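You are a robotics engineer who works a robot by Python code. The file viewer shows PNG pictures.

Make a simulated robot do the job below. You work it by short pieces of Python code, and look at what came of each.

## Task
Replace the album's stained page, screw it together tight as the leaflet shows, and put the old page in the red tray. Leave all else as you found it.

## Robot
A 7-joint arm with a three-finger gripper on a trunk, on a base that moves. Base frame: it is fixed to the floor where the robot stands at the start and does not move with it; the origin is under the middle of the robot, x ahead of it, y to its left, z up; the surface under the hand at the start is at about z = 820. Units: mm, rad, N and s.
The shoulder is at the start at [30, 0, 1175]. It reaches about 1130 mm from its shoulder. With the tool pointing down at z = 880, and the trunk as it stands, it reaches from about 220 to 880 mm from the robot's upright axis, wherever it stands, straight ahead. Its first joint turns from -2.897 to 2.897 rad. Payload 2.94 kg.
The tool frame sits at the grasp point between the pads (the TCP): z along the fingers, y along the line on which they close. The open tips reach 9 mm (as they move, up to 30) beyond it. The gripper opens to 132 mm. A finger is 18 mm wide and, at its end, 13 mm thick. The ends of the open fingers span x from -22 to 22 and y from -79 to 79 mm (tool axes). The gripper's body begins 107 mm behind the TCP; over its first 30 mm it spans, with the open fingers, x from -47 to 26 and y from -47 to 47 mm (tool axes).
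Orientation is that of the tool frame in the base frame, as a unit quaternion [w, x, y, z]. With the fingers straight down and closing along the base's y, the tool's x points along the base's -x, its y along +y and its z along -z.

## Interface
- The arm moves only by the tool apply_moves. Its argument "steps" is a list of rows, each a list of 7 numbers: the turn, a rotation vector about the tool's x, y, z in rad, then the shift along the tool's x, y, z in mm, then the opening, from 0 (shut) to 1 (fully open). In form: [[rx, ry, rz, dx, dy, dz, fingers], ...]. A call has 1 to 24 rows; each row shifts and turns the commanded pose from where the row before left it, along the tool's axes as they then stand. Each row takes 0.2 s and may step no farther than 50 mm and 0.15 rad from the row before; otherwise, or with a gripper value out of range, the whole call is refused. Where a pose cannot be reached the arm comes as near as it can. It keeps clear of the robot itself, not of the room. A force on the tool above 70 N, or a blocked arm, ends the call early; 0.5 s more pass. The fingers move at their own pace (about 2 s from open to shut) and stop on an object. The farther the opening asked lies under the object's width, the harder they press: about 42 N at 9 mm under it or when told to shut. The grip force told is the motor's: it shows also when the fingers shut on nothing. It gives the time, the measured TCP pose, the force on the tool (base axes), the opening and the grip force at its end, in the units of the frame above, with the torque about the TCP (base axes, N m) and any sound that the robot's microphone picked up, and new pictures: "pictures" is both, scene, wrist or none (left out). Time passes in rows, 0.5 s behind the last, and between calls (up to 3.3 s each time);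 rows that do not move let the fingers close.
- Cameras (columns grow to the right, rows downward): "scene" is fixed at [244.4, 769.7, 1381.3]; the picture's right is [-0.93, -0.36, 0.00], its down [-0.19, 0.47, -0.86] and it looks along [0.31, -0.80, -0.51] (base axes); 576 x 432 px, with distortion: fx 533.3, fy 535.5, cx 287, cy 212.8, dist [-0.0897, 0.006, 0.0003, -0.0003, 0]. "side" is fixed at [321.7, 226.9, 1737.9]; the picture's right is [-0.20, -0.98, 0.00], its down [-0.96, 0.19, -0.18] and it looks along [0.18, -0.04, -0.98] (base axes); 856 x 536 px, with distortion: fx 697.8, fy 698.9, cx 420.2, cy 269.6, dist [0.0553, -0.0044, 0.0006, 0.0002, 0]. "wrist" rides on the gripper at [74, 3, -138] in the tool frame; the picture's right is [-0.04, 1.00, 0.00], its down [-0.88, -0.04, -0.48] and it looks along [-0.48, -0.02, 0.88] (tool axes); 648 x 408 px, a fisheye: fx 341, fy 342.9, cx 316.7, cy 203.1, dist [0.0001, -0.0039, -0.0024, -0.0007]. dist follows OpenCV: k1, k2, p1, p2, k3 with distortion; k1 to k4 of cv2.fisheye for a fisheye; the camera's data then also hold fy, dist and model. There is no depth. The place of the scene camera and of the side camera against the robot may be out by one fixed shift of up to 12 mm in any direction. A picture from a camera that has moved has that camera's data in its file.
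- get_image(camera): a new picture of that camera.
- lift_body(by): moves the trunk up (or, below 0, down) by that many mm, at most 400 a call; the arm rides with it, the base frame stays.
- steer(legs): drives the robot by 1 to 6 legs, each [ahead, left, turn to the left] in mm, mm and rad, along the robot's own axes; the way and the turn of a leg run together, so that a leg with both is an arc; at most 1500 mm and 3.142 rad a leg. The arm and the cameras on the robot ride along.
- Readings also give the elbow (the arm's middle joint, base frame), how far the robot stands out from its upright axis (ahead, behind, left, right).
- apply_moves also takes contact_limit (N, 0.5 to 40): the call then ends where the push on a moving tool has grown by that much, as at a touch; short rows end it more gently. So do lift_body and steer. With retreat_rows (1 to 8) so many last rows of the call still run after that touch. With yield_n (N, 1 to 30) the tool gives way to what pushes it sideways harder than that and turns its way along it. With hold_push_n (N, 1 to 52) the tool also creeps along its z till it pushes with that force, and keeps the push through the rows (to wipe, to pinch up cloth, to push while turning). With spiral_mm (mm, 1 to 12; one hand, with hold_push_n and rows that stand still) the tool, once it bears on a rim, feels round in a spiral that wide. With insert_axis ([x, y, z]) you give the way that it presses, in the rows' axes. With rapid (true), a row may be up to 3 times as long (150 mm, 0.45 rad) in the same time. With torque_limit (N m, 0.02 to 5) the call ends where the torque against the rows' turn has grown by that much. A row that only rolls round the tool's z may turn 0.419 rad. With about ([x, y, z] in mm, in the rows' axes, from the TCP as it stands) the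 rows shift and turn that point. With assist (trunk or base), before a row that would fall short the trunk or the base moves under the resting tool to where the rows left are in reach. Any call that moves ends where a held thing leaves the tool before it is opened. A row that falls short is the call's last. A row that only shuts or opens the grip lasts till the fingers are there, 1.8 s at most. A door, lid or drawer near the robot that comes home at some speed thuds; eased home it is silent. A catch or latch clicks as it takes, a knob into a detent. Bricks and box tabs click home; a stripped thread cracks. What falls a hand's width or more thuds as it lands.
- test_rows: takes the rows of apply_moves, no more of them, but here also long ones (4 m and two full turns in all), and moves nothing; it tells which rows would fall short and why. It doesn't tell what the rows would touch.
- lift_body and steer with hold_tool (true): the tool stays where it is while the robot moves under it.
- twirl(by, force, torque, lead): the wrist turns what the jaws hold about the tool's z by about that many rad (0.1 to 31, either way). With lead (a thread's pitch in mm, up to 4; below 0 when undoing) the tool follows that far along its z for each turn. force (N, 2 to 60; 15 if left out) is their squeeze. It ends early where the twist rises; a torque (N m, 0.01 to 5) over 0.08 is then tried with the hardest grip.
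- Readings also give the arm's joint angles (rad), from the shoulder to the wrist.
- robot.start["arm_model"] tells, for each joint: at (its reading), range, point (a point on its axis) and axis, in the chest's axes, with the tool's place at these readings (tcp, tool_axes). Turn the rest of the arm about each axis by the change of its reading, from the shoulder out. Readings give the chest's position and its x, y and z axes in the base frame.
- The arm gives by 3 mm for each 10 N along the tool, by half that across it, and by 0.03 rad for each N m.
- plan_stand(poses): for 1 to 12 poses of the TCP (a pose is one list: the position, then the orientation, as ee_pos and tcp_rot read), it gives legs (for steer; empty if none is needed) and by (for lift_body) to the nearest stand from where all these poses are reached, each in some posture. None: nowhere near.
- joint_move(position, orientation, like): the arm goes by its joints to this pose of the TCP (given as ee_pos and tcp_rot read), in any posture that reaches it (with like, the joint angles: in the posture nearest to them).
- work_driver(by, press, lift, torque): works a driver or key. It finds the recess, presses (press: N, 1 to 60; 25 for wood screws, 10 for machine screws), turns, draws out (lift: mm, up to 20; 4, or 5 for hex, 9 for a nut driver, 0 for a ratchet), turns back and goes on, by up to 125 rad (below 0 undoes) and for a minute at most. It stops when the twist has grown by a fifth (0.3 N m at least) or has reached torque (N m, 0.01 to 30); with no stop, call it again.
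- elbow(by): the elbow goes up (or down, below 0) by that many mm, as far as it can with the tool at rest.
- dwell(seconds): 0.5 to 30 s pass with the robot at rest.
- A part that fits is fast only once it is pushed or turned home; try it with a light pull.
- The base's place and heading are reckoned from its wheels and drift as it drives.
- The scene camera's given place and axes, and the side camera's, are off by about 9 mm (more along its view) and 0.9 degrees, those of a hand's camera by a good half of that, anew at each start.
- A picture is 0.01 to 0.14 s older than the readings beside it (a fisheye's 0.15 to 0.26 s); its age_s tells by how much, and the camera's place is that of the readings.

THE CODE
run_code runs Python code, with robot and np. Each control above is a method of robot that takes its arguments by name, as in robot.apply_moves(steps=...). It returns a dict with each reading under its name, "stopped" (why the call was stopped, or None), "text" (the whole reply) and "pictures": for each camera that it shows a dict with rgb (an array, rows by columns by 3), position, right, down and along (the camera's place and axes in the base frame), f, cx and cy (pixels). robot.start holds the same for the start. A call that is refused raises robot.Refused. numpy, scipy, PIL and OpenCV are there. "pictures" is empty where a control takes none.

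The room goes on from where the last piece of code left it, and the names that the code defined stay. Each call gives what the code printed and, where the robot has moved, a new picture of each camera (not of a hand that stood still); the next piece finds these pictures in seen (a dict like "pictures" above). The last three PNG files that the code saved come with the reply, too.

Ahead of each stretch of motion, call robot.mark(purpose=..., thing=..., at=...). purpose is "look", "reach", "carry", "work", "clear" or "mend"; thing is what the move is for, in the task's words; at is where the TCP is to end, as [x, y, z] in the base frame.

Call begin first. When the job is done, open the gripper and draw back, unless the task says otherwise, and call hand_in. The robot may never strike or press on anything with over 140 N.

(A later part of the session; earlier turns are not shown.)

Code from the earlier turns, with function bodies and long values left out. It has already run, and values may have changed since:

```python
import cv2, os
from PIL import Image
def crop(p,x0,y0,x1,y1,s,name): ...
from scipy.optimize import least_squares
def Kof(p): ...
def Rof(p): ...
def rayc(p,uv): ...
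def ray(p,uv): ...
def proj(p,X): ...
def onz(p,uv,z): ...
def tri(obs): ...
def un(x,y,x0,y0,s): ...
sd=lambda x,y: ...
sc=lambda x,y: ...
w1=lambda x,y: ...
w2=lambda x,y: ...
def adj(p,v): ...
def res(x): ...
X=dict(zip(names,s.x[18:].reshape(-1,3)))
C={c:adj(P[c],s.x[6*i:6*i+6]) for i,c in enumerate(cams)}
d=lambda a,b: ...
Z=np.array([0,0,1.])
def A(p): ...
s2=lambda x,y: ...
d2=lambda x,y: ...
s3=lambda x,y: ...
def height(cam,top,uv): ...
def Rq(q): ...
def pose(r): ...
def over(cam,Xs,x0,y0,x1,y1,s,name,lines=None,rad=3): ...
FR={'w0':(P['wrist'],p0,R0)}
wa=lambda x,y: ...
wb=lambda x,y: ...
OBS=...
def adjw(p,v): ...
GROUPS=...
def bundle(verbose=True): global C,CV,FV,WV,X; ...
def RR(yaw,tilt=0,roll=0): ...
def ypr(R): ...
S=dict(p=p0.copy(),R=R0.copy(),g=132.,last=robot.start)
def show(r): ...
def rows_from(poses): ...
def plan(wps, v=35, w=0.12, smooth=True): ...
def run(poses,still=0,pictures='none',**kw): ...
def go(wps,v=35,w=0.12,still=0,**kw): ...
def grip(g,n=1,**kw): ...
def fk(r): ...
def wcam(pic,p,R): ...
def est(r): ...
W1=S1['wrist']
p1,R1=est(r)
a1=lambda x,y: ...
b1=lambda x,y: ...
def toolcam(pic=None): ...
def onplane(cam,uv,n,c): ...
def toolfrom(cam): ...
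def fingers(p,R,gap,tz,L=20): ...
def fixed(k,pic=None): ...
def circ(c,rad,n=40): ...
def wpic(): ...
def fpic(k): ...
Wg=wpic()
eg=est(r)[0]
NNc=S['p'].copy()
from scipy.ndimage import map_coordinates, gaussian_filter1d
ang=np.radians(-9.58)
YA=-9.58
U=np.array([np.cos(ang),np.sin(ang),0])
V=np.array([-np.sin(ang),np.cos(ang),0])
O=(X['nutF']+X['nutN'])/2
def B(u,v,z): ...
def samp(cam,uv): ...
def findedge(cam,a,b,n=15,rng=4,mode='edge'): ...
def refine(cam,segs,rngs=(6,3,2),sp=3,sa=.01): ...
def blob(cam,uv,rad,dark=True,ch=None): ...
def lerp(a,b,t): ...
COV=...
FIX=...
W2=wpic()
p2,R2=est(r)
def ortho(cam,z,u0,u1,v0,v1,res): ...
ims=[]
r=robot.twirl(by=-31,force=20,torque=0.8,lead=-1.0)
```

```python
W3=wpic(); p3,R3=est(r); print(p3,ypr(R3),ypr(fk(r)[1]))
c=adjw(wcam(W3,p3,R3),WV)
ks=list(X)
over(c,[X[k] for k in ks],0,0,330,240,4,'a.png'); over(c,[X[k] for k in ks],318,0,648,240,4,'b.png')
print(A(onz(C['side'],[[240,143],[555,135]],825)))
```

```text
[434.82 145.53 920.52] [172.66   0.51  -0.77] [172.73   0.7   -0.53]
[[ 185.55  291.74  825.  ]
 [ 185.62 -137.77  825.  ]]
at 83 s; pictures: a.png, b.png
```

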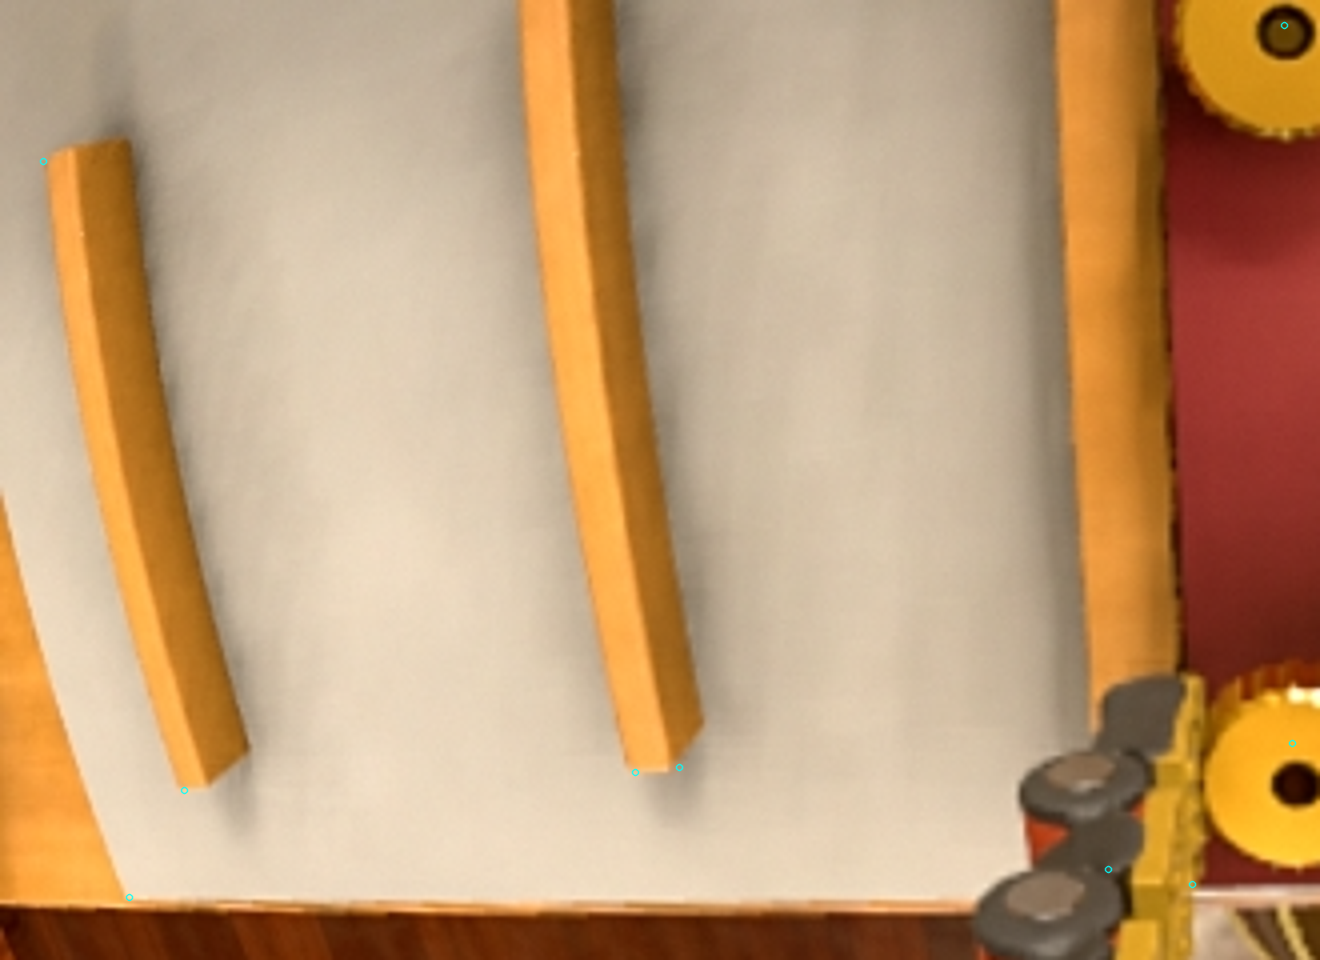

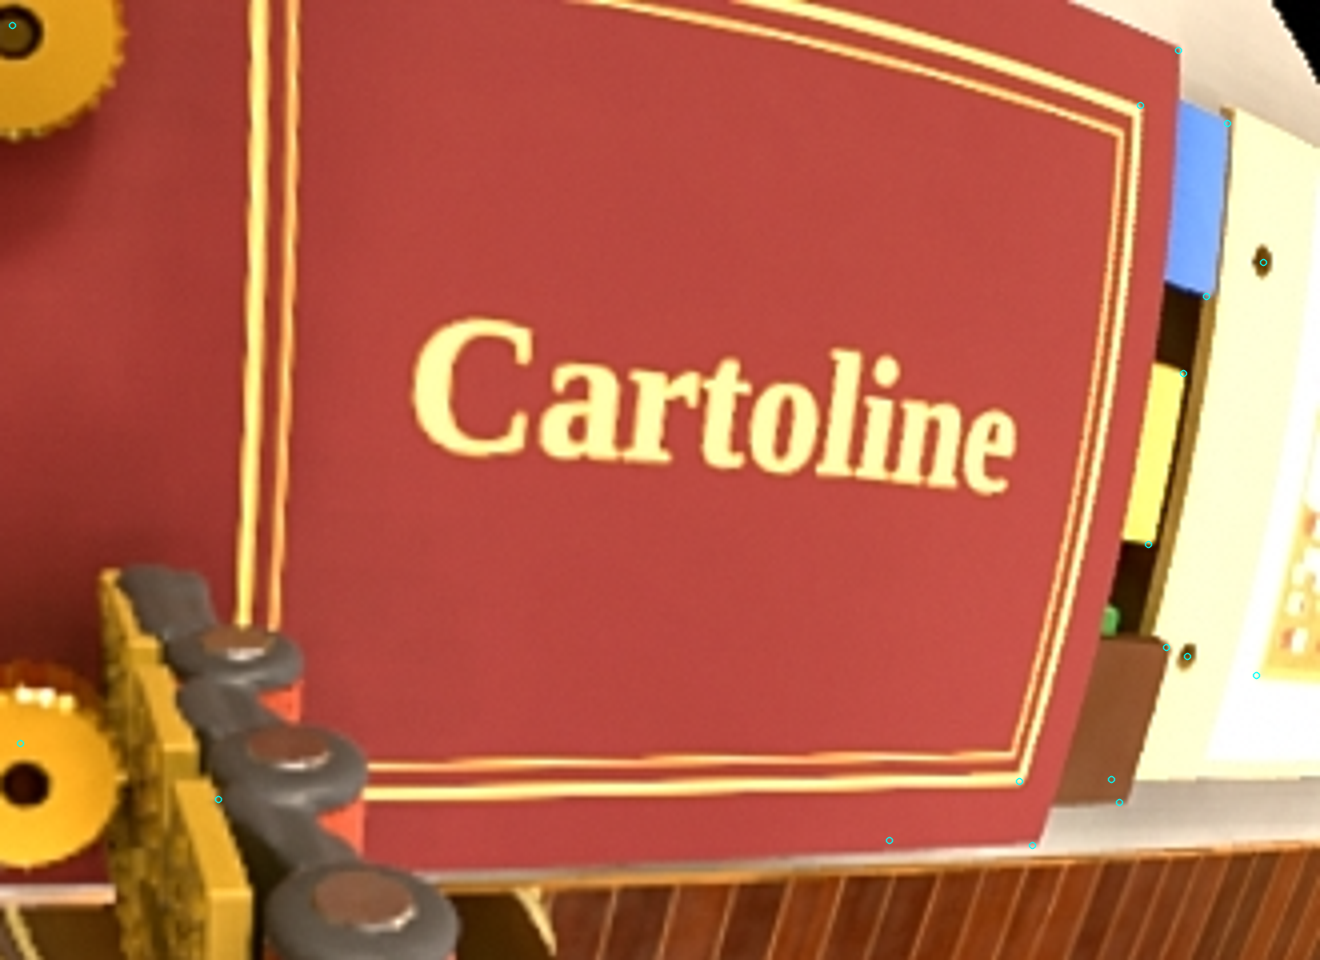

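```python
for k,uv in dict(nutF=w1(1285,31),r2FL=w1(46,154),r2NL=w1(181,787),r1NL=w1(630,771),r1NR=w1(671,771),matNL=w1(127,899),cFR=w2(1181,46),cNR=w2(1039,845),gFR=w2(1143,104),gNR=w2(1028,782),hF=w2(1263,261),hN=w2(1188,656),blueFR=w2(1227,120),blueNR=w2(1208,296),yelFR=w2(1184,371),yelNR=w2(1153,544),brFR=w2(1169,646),brNR=w2(1128,801)).items(): OBS.append(('w3',k,uv,0.4))
FR['w3']=(wcam(W3,p3,R3),p3,R3)
GROUPS+= [['r1FL','r1NL','r1NR','r2FL','r2NL'],['plFL','plNL','plNR'],['matNL','matNR']]
bundle()
for k in X: print(k,A(X[k]),end='; ')
print(); print(toolcam()['position'])
def sync(r=None):
    r=r or S['last']; S['p'],R=est(r); S['R']=R
sync(r); S['g']=0
PK1=B(130,-50,858); PK2=B(130,8,858)
robot.mark(purpose='carry',thing='near album nut',at=PK1.tolist())
wps=[(S['p']+[0,0,22],None,0,14),(B(10,-20,950),RR(140),0),(B(110,-47,935),RR(92),0),(B(130,-50,905),RR(YA+90),0),(PK1+[0,0,8],None,0,20)]
print(robot.test_rows(steps=rows_from(plan(wps,v=35,w=.14)))['text'],len(plan(wps,v=35,w=.14)))
r=go(wps,v=35,w=.14); print(est(r)[0])
r=run(plan([(S['p']-[0,0,14],None,0)],v=2,smooth=False),contact_limit=2.5); print(est(r)[0])
```

```text
cost 65.45065563698918
[[  2.04  -2.7   -6.91  -0.2   -0.1    0.12]
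 [  5.71 -10.72  -6.74   0.24   0.14   0.09]
 [ -2.92  -4.42   1.77  -0.14   0.03   0.69]
 [  0.49  -0.47   0.35  -0.02  -0.18  -0.07]
 [ -0.21   0.36   0.18   0.08   0.01   0.02]
 [ -0.25   0.05  -0.47   0.03  -0.02   0.  ]]
w0 r1FL [-1.01  0.12]
w0 [ 488.08  -44.5  1028.42] [ 1.26 -2.71]
w0 [ 506.08  -44.5  1028.38] [ 0.48 -2.21]
w0 [ 475.08   87.5  1028.44] [ 1.04 -3.11]
w0 [ 493.08   87.5  1028.41] [ 0.59 -2.71]
w0 [ 501.08   87.5  1028.39] [ 0.55 -2.64]
w0 [ 519.08   87.5  1028.36] [ 0.76 -3.52]
w1 cFL [0.12 1.02]
w1 [419.98 125.23 915.8 ] [-1.02  0.63]
w1 [457.8  163.87 915.95] [-0.71  1.03]
w3 nutF [-0.02 -2.13]
w3 gNR [-1.22 -0.1 ]
w3 brNR [-1.13  0.08]
nutF [ 44.96  -0.09 893.53]; nutN [-44.99   0.02 893.5 ]; cFL [ 74.97  14.96 878.65]; cNL [-74.79  14.83 878.72]; cFR [  74.92 -195.15  878.7 ]; cNR [ -74.96 -195.14  878.73]; gFL [ 62.06 -29.94 878.75]; gNL [-61.54 -29.77 878.78]; gFR [  62.19 -185.15  878.79]; gNR [ -61.2  -185.16  878.83]; hF [  44.78 -262.89  850.68]; hN [ -45.22 -262.53  850.73]; pNL [ -75.65 -247.41  850.72]; pNR [ -74.89 -456.51  850.74]; pFR [  74.56 -457.65  850.71]; iFL [  48.52 -295.17  850.71]; iNL [ -48.9  -294.76  850.74]; iNR [ -49.33 -440.59  850.71]; r1FL [ 70.02 119.79 844.36]; r1NL [-69.84 119.98 844.28]; r1NR [-69.81 111.04 844.32]; r2FL [ 70.36 240.56 844.3 ]; r2NL [-69.46 240.39 844.2 ]; plFL [ 85.26  30.18 857.1 ]; plNL [-85.09  30.22 857.05]; plNR [ -84.81 -174.83  857.11]; matNL [-109.14  300.17  825.03]; matNR [-109.54 -479.7   825.02]; blueFR [  67.21 -219.91  870.82]; blueNR [  33.14 -219.14  870.45]; yelFR [  17.54 -220.03  866.13]; yelNR [ -17.04 -219.58  866.27]; brFR [ -33.31 -218.79  878.28]; brNR [ -66.47 -219.34  877.83]; ntFR [  16.41 -482.83  850.14]; ntNR [ -17.73 -479.67  852.5 ]; 
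[  77.17    0.21 -134.33]
every row is in reach 17
t 87.3 pos [596.4  69.  868.2] ypr [80.51 -0.19  0.31] | cmd [598.84  66.79 866.  ] [80.42  0.   -0.  ] F [0.3, -0.4, -0.5] T [0.0, 0.01, -0.01] gap 23.8 gf 41.8 stop None
   ["joints allow a turn about the tool's z of: [4.189, -1.571]"]
[597.54  68.52 866.36]
t 89.0 pos [597.1  68.4 859.2] ypr [80.51 -0.19  0.31] | cmd [597.1  68.4 859.2] [80.51 -0.19  0.31] F [0.0, 0.7, -0.4] T [0.02, 0.0, -0.01] gap 23.8 gf 41.9 stop stopped in row 6: the force on the tool changed by as much as was asked; the commanded pose now lies on the row's line, as far along as the tool got
   ["joints allow a turn about the tool's z of: [4.189, -1.571]", "stopped in row 6: the force on the tool changed by as much as was asked; the commanded pose now lies on the row's line, as far along as the tool got"]
[598.65  68.7  859.06]
at 89 s; pictures: scene, wrist, side
```

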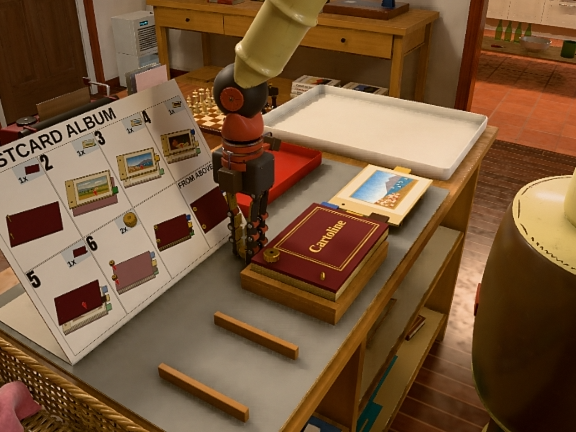

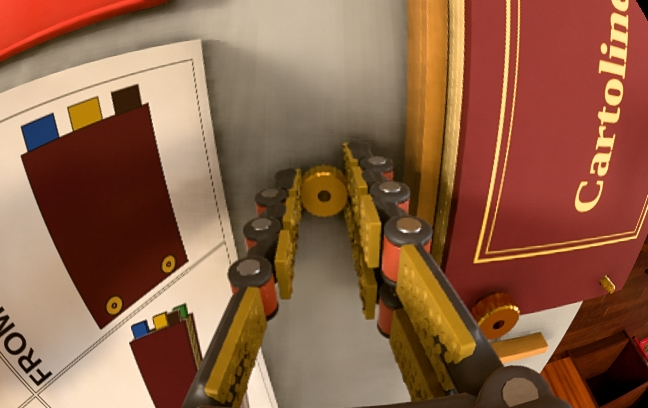

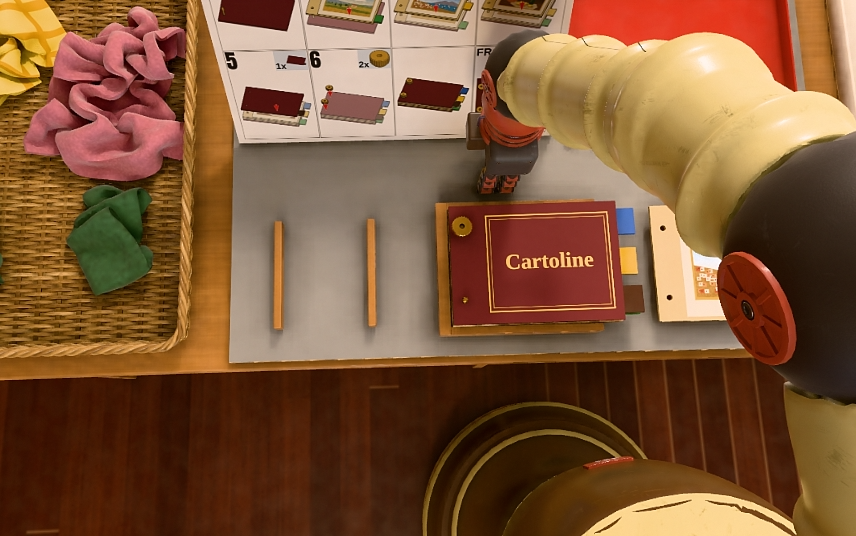

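```python
S_postN=dict(seen); PK1e=est(r)[0].copy()
sync(r); S['g']=0
robot.mark(purpose='clear',thing='near album nut',at=(S['p']+[0,0,60]).tolist())
grip(36)
NF=np.array([X['nutF'][0],X['nutF'][1],911.3])
robot.mark(purpose='reach',thing='far album nut',at=NF.tolist())
r=go([(S['p']+[0,0,30],None,36,25),(B(122,-45,925),RR(65),36),(B(60,-8,942),RR(5),36),(NF+[0,0,19],RR(YA),36,15)],v=35,w=.14)
print(est(r)[0])
def nutcheck(ztool,name='b.png',rad=10):
    tc=toolcam(wpic()); uv=blob(tc,proj(tc,[0,0,ztool])[0],rad); uv=blob(tc,uv,rad); e=onplane(tc,uv,[0,0,1],ztool); print('nut in tool',e,uv)
    over(tc,[e],230,110,420,260,5,name,lines=[circ([0,0,ztool],12.3),circ([0,0,ztool],3.2)]); return e
e=nutcheck(est(r)[0][2]-894)
```

```text
t 89.7 pos [597.3  68.1 859.4] ypr [80.51 -0.1   0.24] | cmd [598.65  68.7  859.06] [80.51 -0.19  0.31] F [-0.1, 0.6, 2.0] T [0.0, 0.02, -0.03] gap 36.3 gf 0.0 stop None
   ['mean force: [0.04, 0.31, -0.07]', "joints allow a turn about the tool's z of: [4.189, -1.571]"]
t 92.8 pos [522.2 129.4 930.1] ypr [-9.64  0.1   0.12] | cmd [523.29 130.16 930.3 ] [-9.58  0.   -0.  ] F [-0.1, 0.7, 0.0] T [0.01, 0.0, -0.02] gap 36.3 gf 0.1 stop None
   ["joints allow a turn about the tool's z of: [2.443, -3.316]"]
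[524.   128.38 928.38]
nut in tool [ 2.56  2.79 34.38] [327.24 174.29]
at 93 s; pictures: scene, wrist, side, b.png
```

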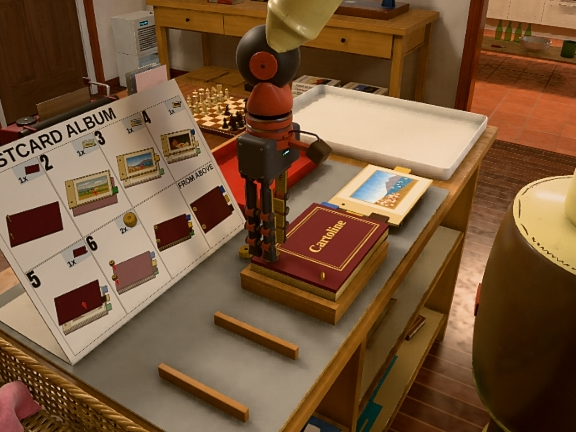

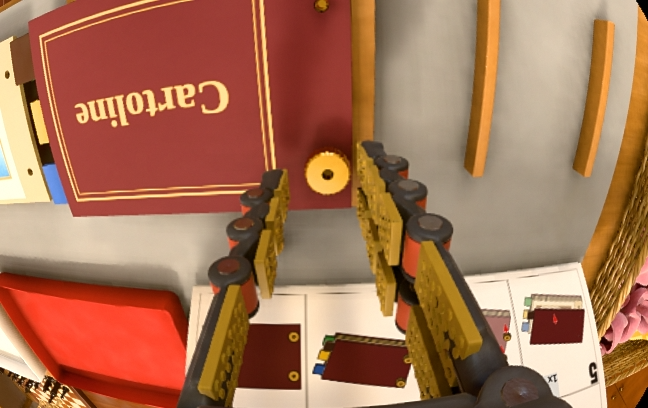

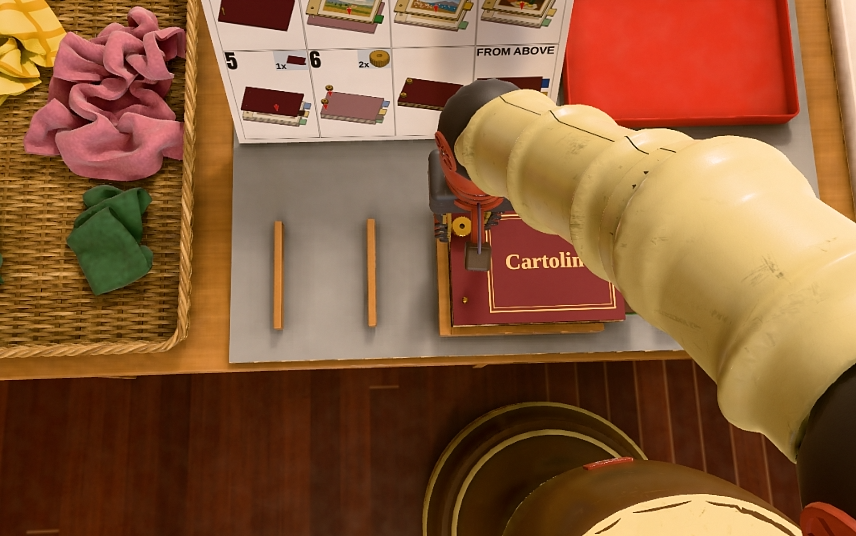

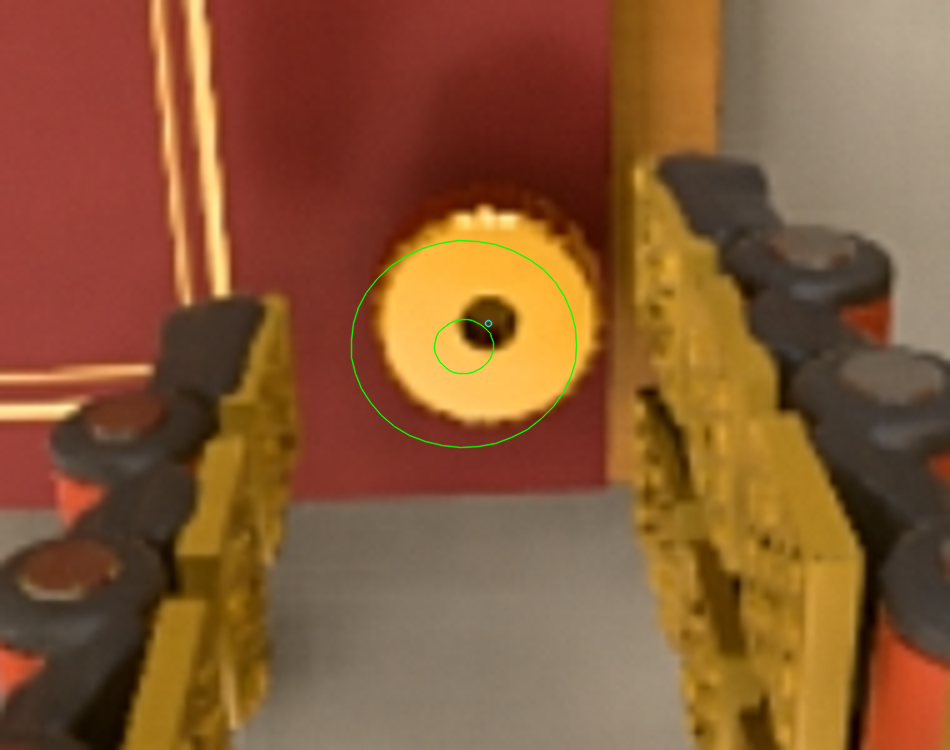

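```python
COV=[(lerp('cNR','cFR',.03),lerp('cNR','cFR',.97)),(lerp('cFR','cFL',.03),lerp('cFR','cFL',.97)),(lerp('cFL','cNL',.03),lerp('cFL','cNL',.97))]
FIX=[(lerp('plNL','plFL',.03),lerp('plNL','plFL',.97)),(lerp('r1NL','r1FL',.05),lerp('r1NL','r1FL',.95)),(lerp('r2NL','r2FL',.05),lerp('r2NL','r2FL',.95)),(lerp('matNL','matNR',.05),lerp('matNL','matNR',.4)),(lerp('matNL','matNR',.4),lerp('matNL','matNR',.8))]
W4=wpic(); p4,R4=est(r)
c=refine(adjw(wcam(W4,p4,R4),WV),COV+FIX,sa=.003); a,b=toolfrom(c); print(a,ypr(b),(X['nutF']-a)@b)
zt=(a[2]+p4[2])/2-894
e=nutcheck(zt)
assert abs(zt-35)<2.5
tgt=S['p']+S['R']@[e[0]+.2,e[1]-.2,zt-17.5]
r=go([(tgt+[0,0,10],None,36),(tgt,None,36)],v=8,contact_limit=6); print(est(r)[0])
e=nutcheck(17.5)
if np.hypot(e[0],e[1])<1.2 and not r['stopped']:
    r=grip(21,3); nutcheck(17.5)
```

```text
refine [-0.75 -2.6   0.7  -0.11 -0.3   1.32] med 0.1355251456808016 77
[524.26 127.29 929.51] [-8.32 -0.21  0.18] [ 1.51  2.82 35.97]
nut in tool [ 2.31  2.8  34.95] [327.24 174.3 ]
t 94.1 pos [521.1 133.5 912.9] ypr [-9.52  0.22  0.13] | cmd [521.24 133.14 912.85] [-9.58  0.   -0.  ] F [-0.7, 1.0, 0.4] T [0.01, -0.03, 0.03] gap 36.3 gf 0.1 stop None
   ["joints allow a turn about the tool's z of: [2.443, -3.316]"]
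[522.   132.81 910.95]
nut in tool [-1.41 -1.05 17.5 ] [321.03 195.63]
at 94 s; pictures: scene, wrist, side, b.png
```

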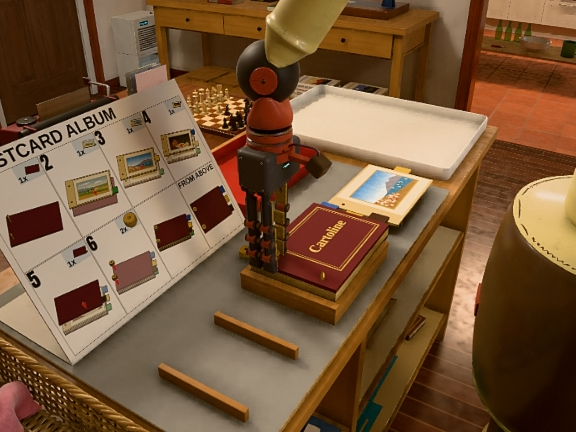

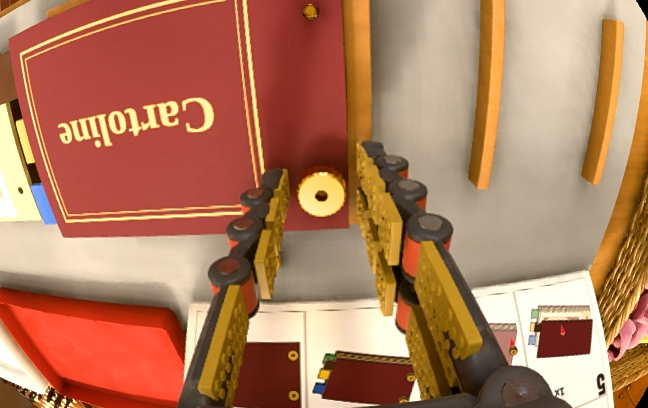

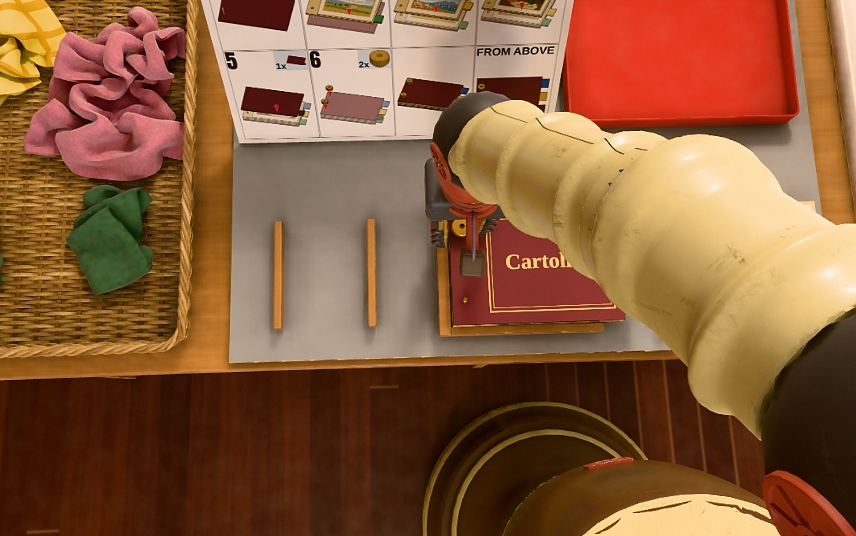

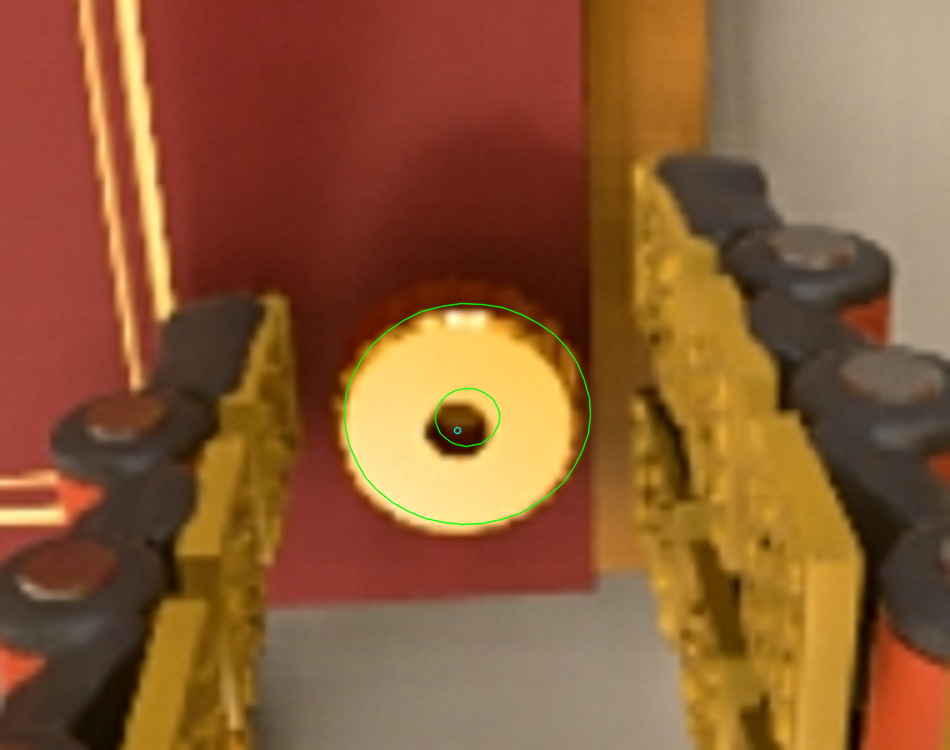

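```python
W5=wpic(); p5,R5=est(r)
c=refine(adjw(wcam(W5,p5,R5),WV),COV+FIX,rngs=(7,4,2),sa=.01); a,b=toolfrom(c); print(a,ypr(b),(X['nutF']-a)@b, r['joint angles'],ypr(fk(r)[1]))
tgt=S['p']+S['R']@[-.8,-1.0,0]
r=run([(tgt,S['R'],30),(tgt,S['R'],21)],still=2); print(est(r)[0])
e=nutcheck(17.5)
if np.hypot(e[0]+.4,e[1])<1.3:
    robot.mark(purpose='work',thing='far album nut',at=(NF+[0,0,9]).tolist())
    r=robot.twirl(by=-31,force=25,torque=0.8,lead=-1.0); show(r); print(est(r)[0],r['joint angles'])
    nutcheck(17.5,'a.png')
```

```text
refine [-2.05 -0.68  1.55 -0.18 -0.3  -0.04] med 0.15961097183342812 80
[520.65 131.66 912.93] [-9.55 -0.11  0.26] [-2.82 -0.95 19.41] [-0.264, 0.23, 0.618, 1.723, 0.0, 0.571, 0.429] [-9.46  0.06  0.06]
t 95.3 pos [521.4 133.  913.3] ypr [-9.4   0.33  0.14] | cmd [521.87 132.02 912.85] [-9.58  0.   -0.  ] F [-0.9, -0.3, -0.8] T [-0.04, -0.04, 0.03] gap 23.8 gf 8.2 stop None
   ['mean force: [0.03, -0.79, 0.23]', "joints allow a turn about the tool's z of: [2.443, -3.316]"]
[522.58 131.48 910.57]
nut in tool [-1.12  0.37 17.5 ] [323.84 194.98]
t 154.0 pos [523.3 131.6 918.7] ypr [160.89  -0.64  -0.34] | cmd [521.87 132.02 912.85] [-9.58  0.   -0.  ] F [0.4, -0.5, -1.0] T [0.01, 0.0, -0.01] gap 35.3 gf 0.0 stop None
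   ['mean force: [-0.43, -0.36, -2.19]', 'fingers rolled: -24.958', 'strokes: 9']
[525.81 132.16 917.25] [-0.26, 0.209, 0.649, 1.686, 0.003, 0.604, -2.55]
nut in tool [ 0.52  0.29 17.5 ] [323.54 192.04]
at 154 s; pictures: scene, wrist, side, b.png, a.png
```

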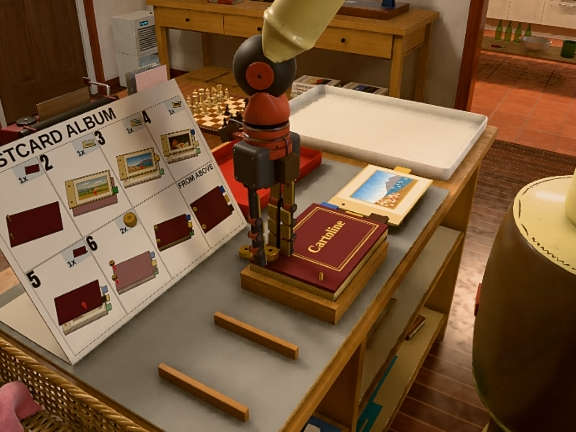

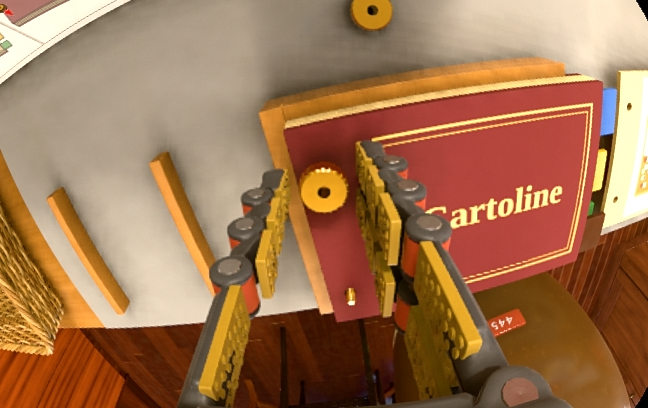

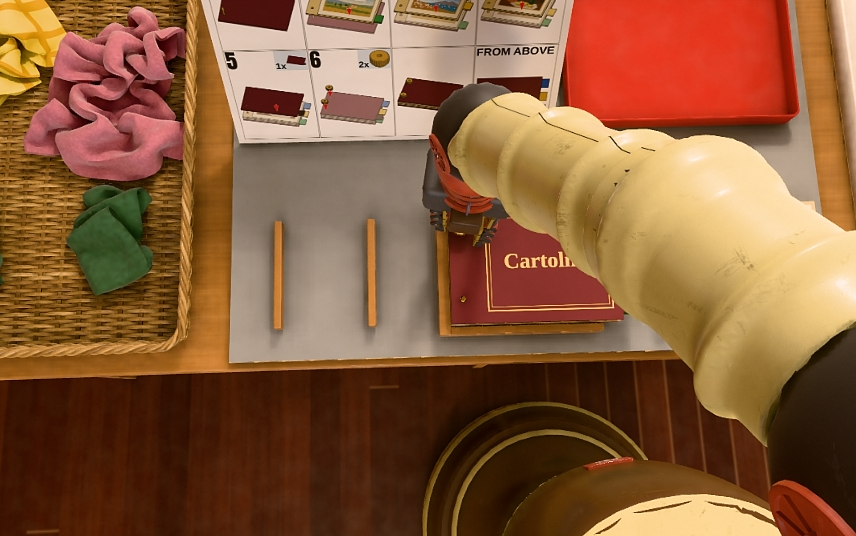

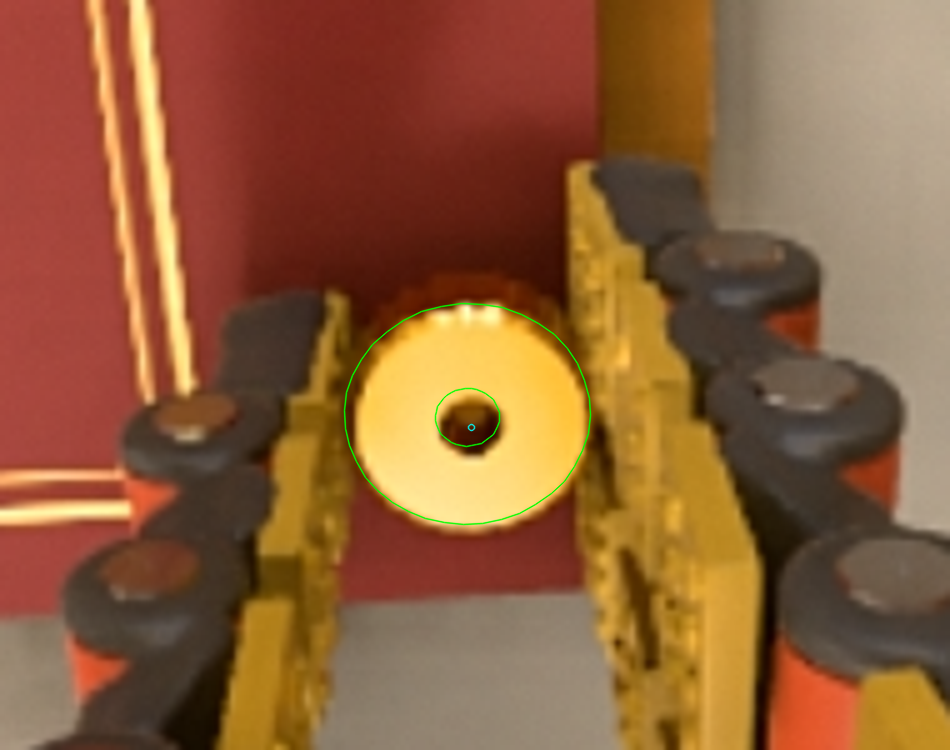

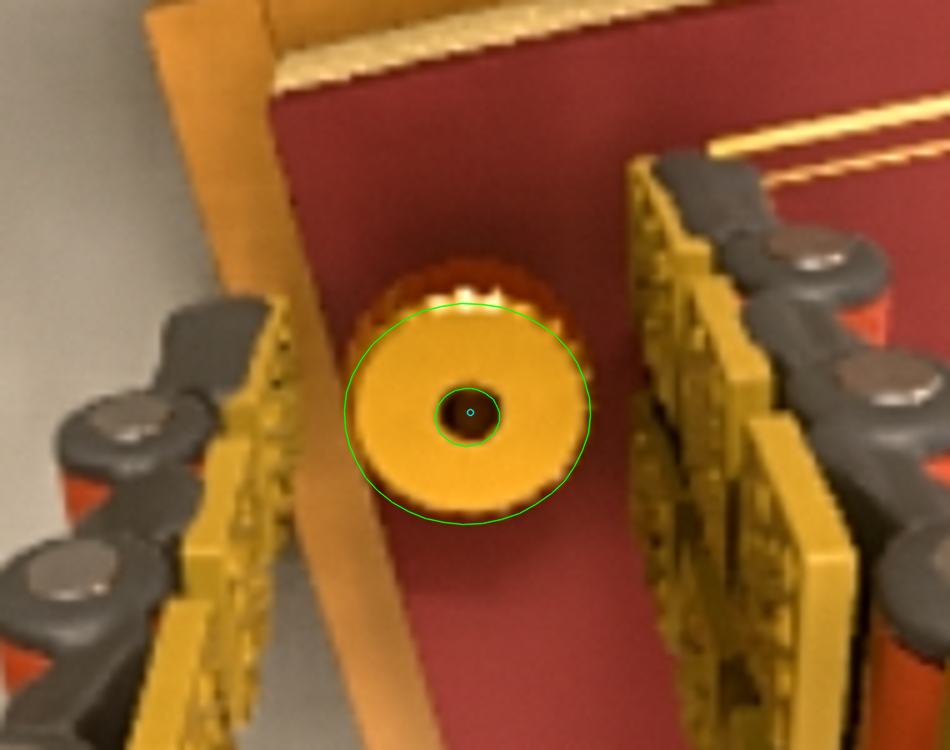

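```python
W6=wpic(); p6,R6=est(r)
robot.mark(purpose='work',thing='far album nut',at=(NF+[0,0,10]).tolist())
r=robot.twirl(by=-9.4,force=20,torque=0.8,lead=-1.0); show(r); print(est(r)[0],r['joint angles'])
nutcheck(17.5,'a.png')
a=over(fixed('side',S_postN),None,425,190,660,345,3,None,lines=[[X[k] for k in ['cFL','cFR','cNR','cNL','cFL']],circ(B(-45,0,888),3)])
b=over(fpic('side'),None,425,190,660,345,3,None,lines=[[X[k] for k in ['cFL','cFR','cNR','cNL','cFL']],circ(B(-45,0,888),3)])
Image.fromarray(np.vstack([a,b])).save('b.png')
over(fpic('scene'),None,230,190,400,330,6,'c.png',lines=[[X[k] for k in ['cFL','cFR','cNR','cNL','cFL']],circ(B(-45,0,888),3)]);
```

```text
t 165.3 pos [523.6 132.6 922.5] ypr [160.66  -0.64  -0.34] | cmd [521.87 132.02 912.85] [-9.58  0.   -0.  ] F [1.8, -0.6, -0.6] T [0.02, -0.05, 0.0] gap 24.0 gf 42.1 stop it has come off its thread and is still held
   ['fingers rolled: -3.142', 'strokes: 2']
[525.17 132.67 921.71] [-0.262, 0.201, 0.646, 1.689, 0.002, 0.613, -2.541]
nut in tool [ 0.23  0.41 17.5 ] [323.8  192.55]
Traceback (most recent call last):
  File "code24", line 6, in <module>
    a=over(fixed('side',S_postN),None,425,190,660,345,3,None,lines=[[X[k] for k in ['cFL','cFR','cNR','cNL','cFL']],circ(B(-45,0,888),3)])
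           ~~~~~^^^^^^^^^^^^^^^^
  File "code11", line 31, in fixed
    def fixed(k,pic=None): q=dict(C[k]); q['rgb']=(pic or seen[k])['rgb']; return q
                                                  ~~~~~~~~~~~~~~~~^^^^^^^
KeyError: 'rgb'
at 165 s; pictures: scene, wrist, side, a.png
```

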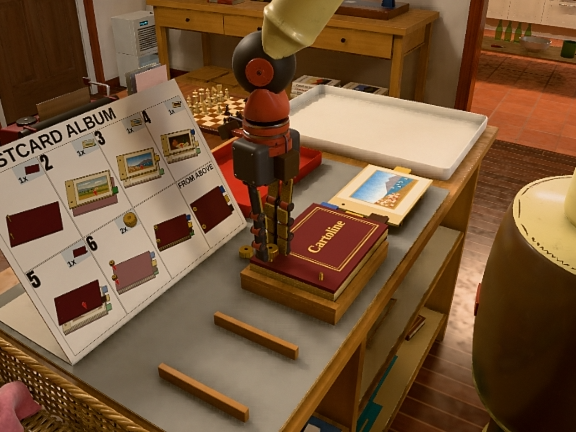

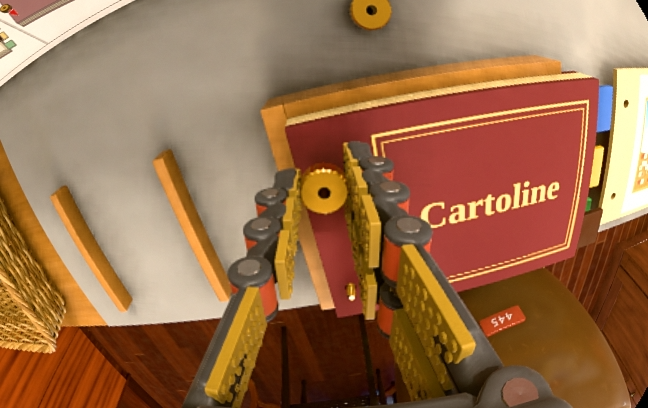

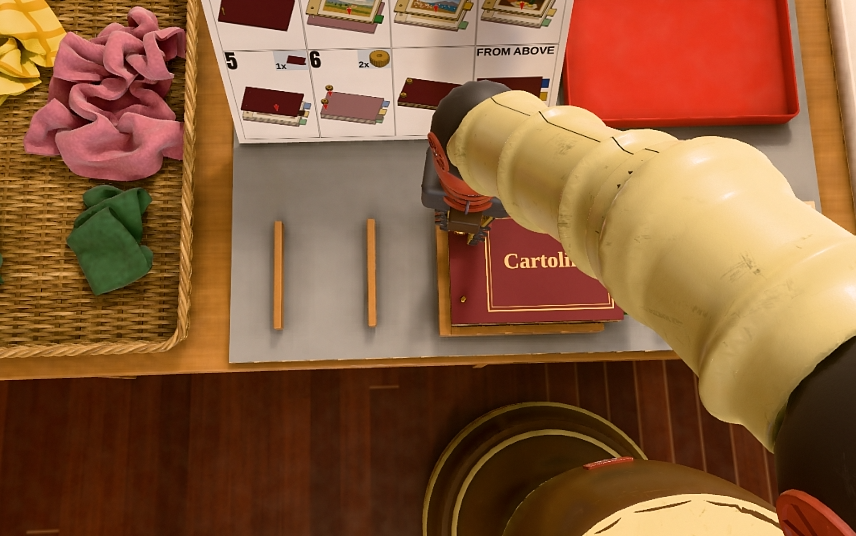

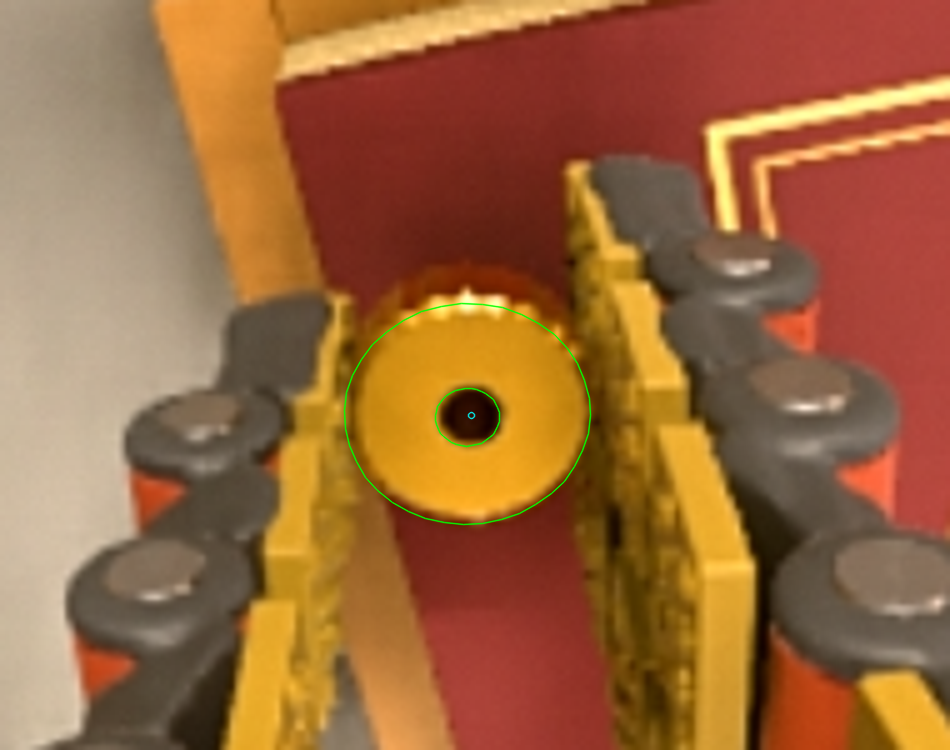

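```python
sync(r); S['g']=0
robot.mark(purpose='carry',thing='far album nut',at=PK2.tolist())
wps=[(S['p']+[0,0,20],None,0,14),(B(110,6,935),RR(100),0),(B(130,8,905),RR(YA+90),0),(PK2+[0,0,8],None,0,20)]
r=go(wps,v=35,w=.14); print(est(r)[0])
r=run(plan([(S['p']-[0,0,14],None,0)],v=2,smooth=False),contact_limit=2.5); print(est(r)[0])
SD=fpic('side'); SC=fpic('scene')
L=[[X[k] for k in ['cFL','cFR','cNR','cNL','cFL']],circ(B(-45,0,888),3),circ(B(45,0,888),3)]
over(SD,None,425,190,660,345,6,'b.png',lines=L)
over(SC,None,230,190,400,330,7,'c.png',lines=L);
```

```text
t 168.8 pos [606.4 123.2 869.6] ypr [80.59  0.17 -0.15] | cmd [608.49 123.99 866.  ] [80.42  0.   -0.  ] F [0.1, -0.6, -0.2] T [0.01, -0.02, -0.01] gap 23.7 gf 42.4 stop None
   ["joints allow a turn about the tool's z of: [4.189, -1.745]"]
[605.62 123.43 867.73]
t 170.3 pos [608.2 124.5 862.6] ypr [80.67  0.17 -0.15] | cmd [608.2 124.5 862.6] [80.67  0.17 -0.15] F [0.0, 0.7, 0.4] T [-0.01, 0.0, -0.03] gap 23.7 gf 41.9 stop stopped in row 5: the force on the tool changed by as much as was asked; the commanded pose now lies on the row's line, as far along as the tool got
   ["joints allow a turn about the tool's z of: [4.189, -1.745]", "stopped in row 5: the force on the tool changed by as much as was asked; the commanded pose now lies on the row's line, as far along as the tool got"]
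[605.93 124.71 860.59]
at 170 s; pictures: scene, wrist, side, b.png, c.png
```

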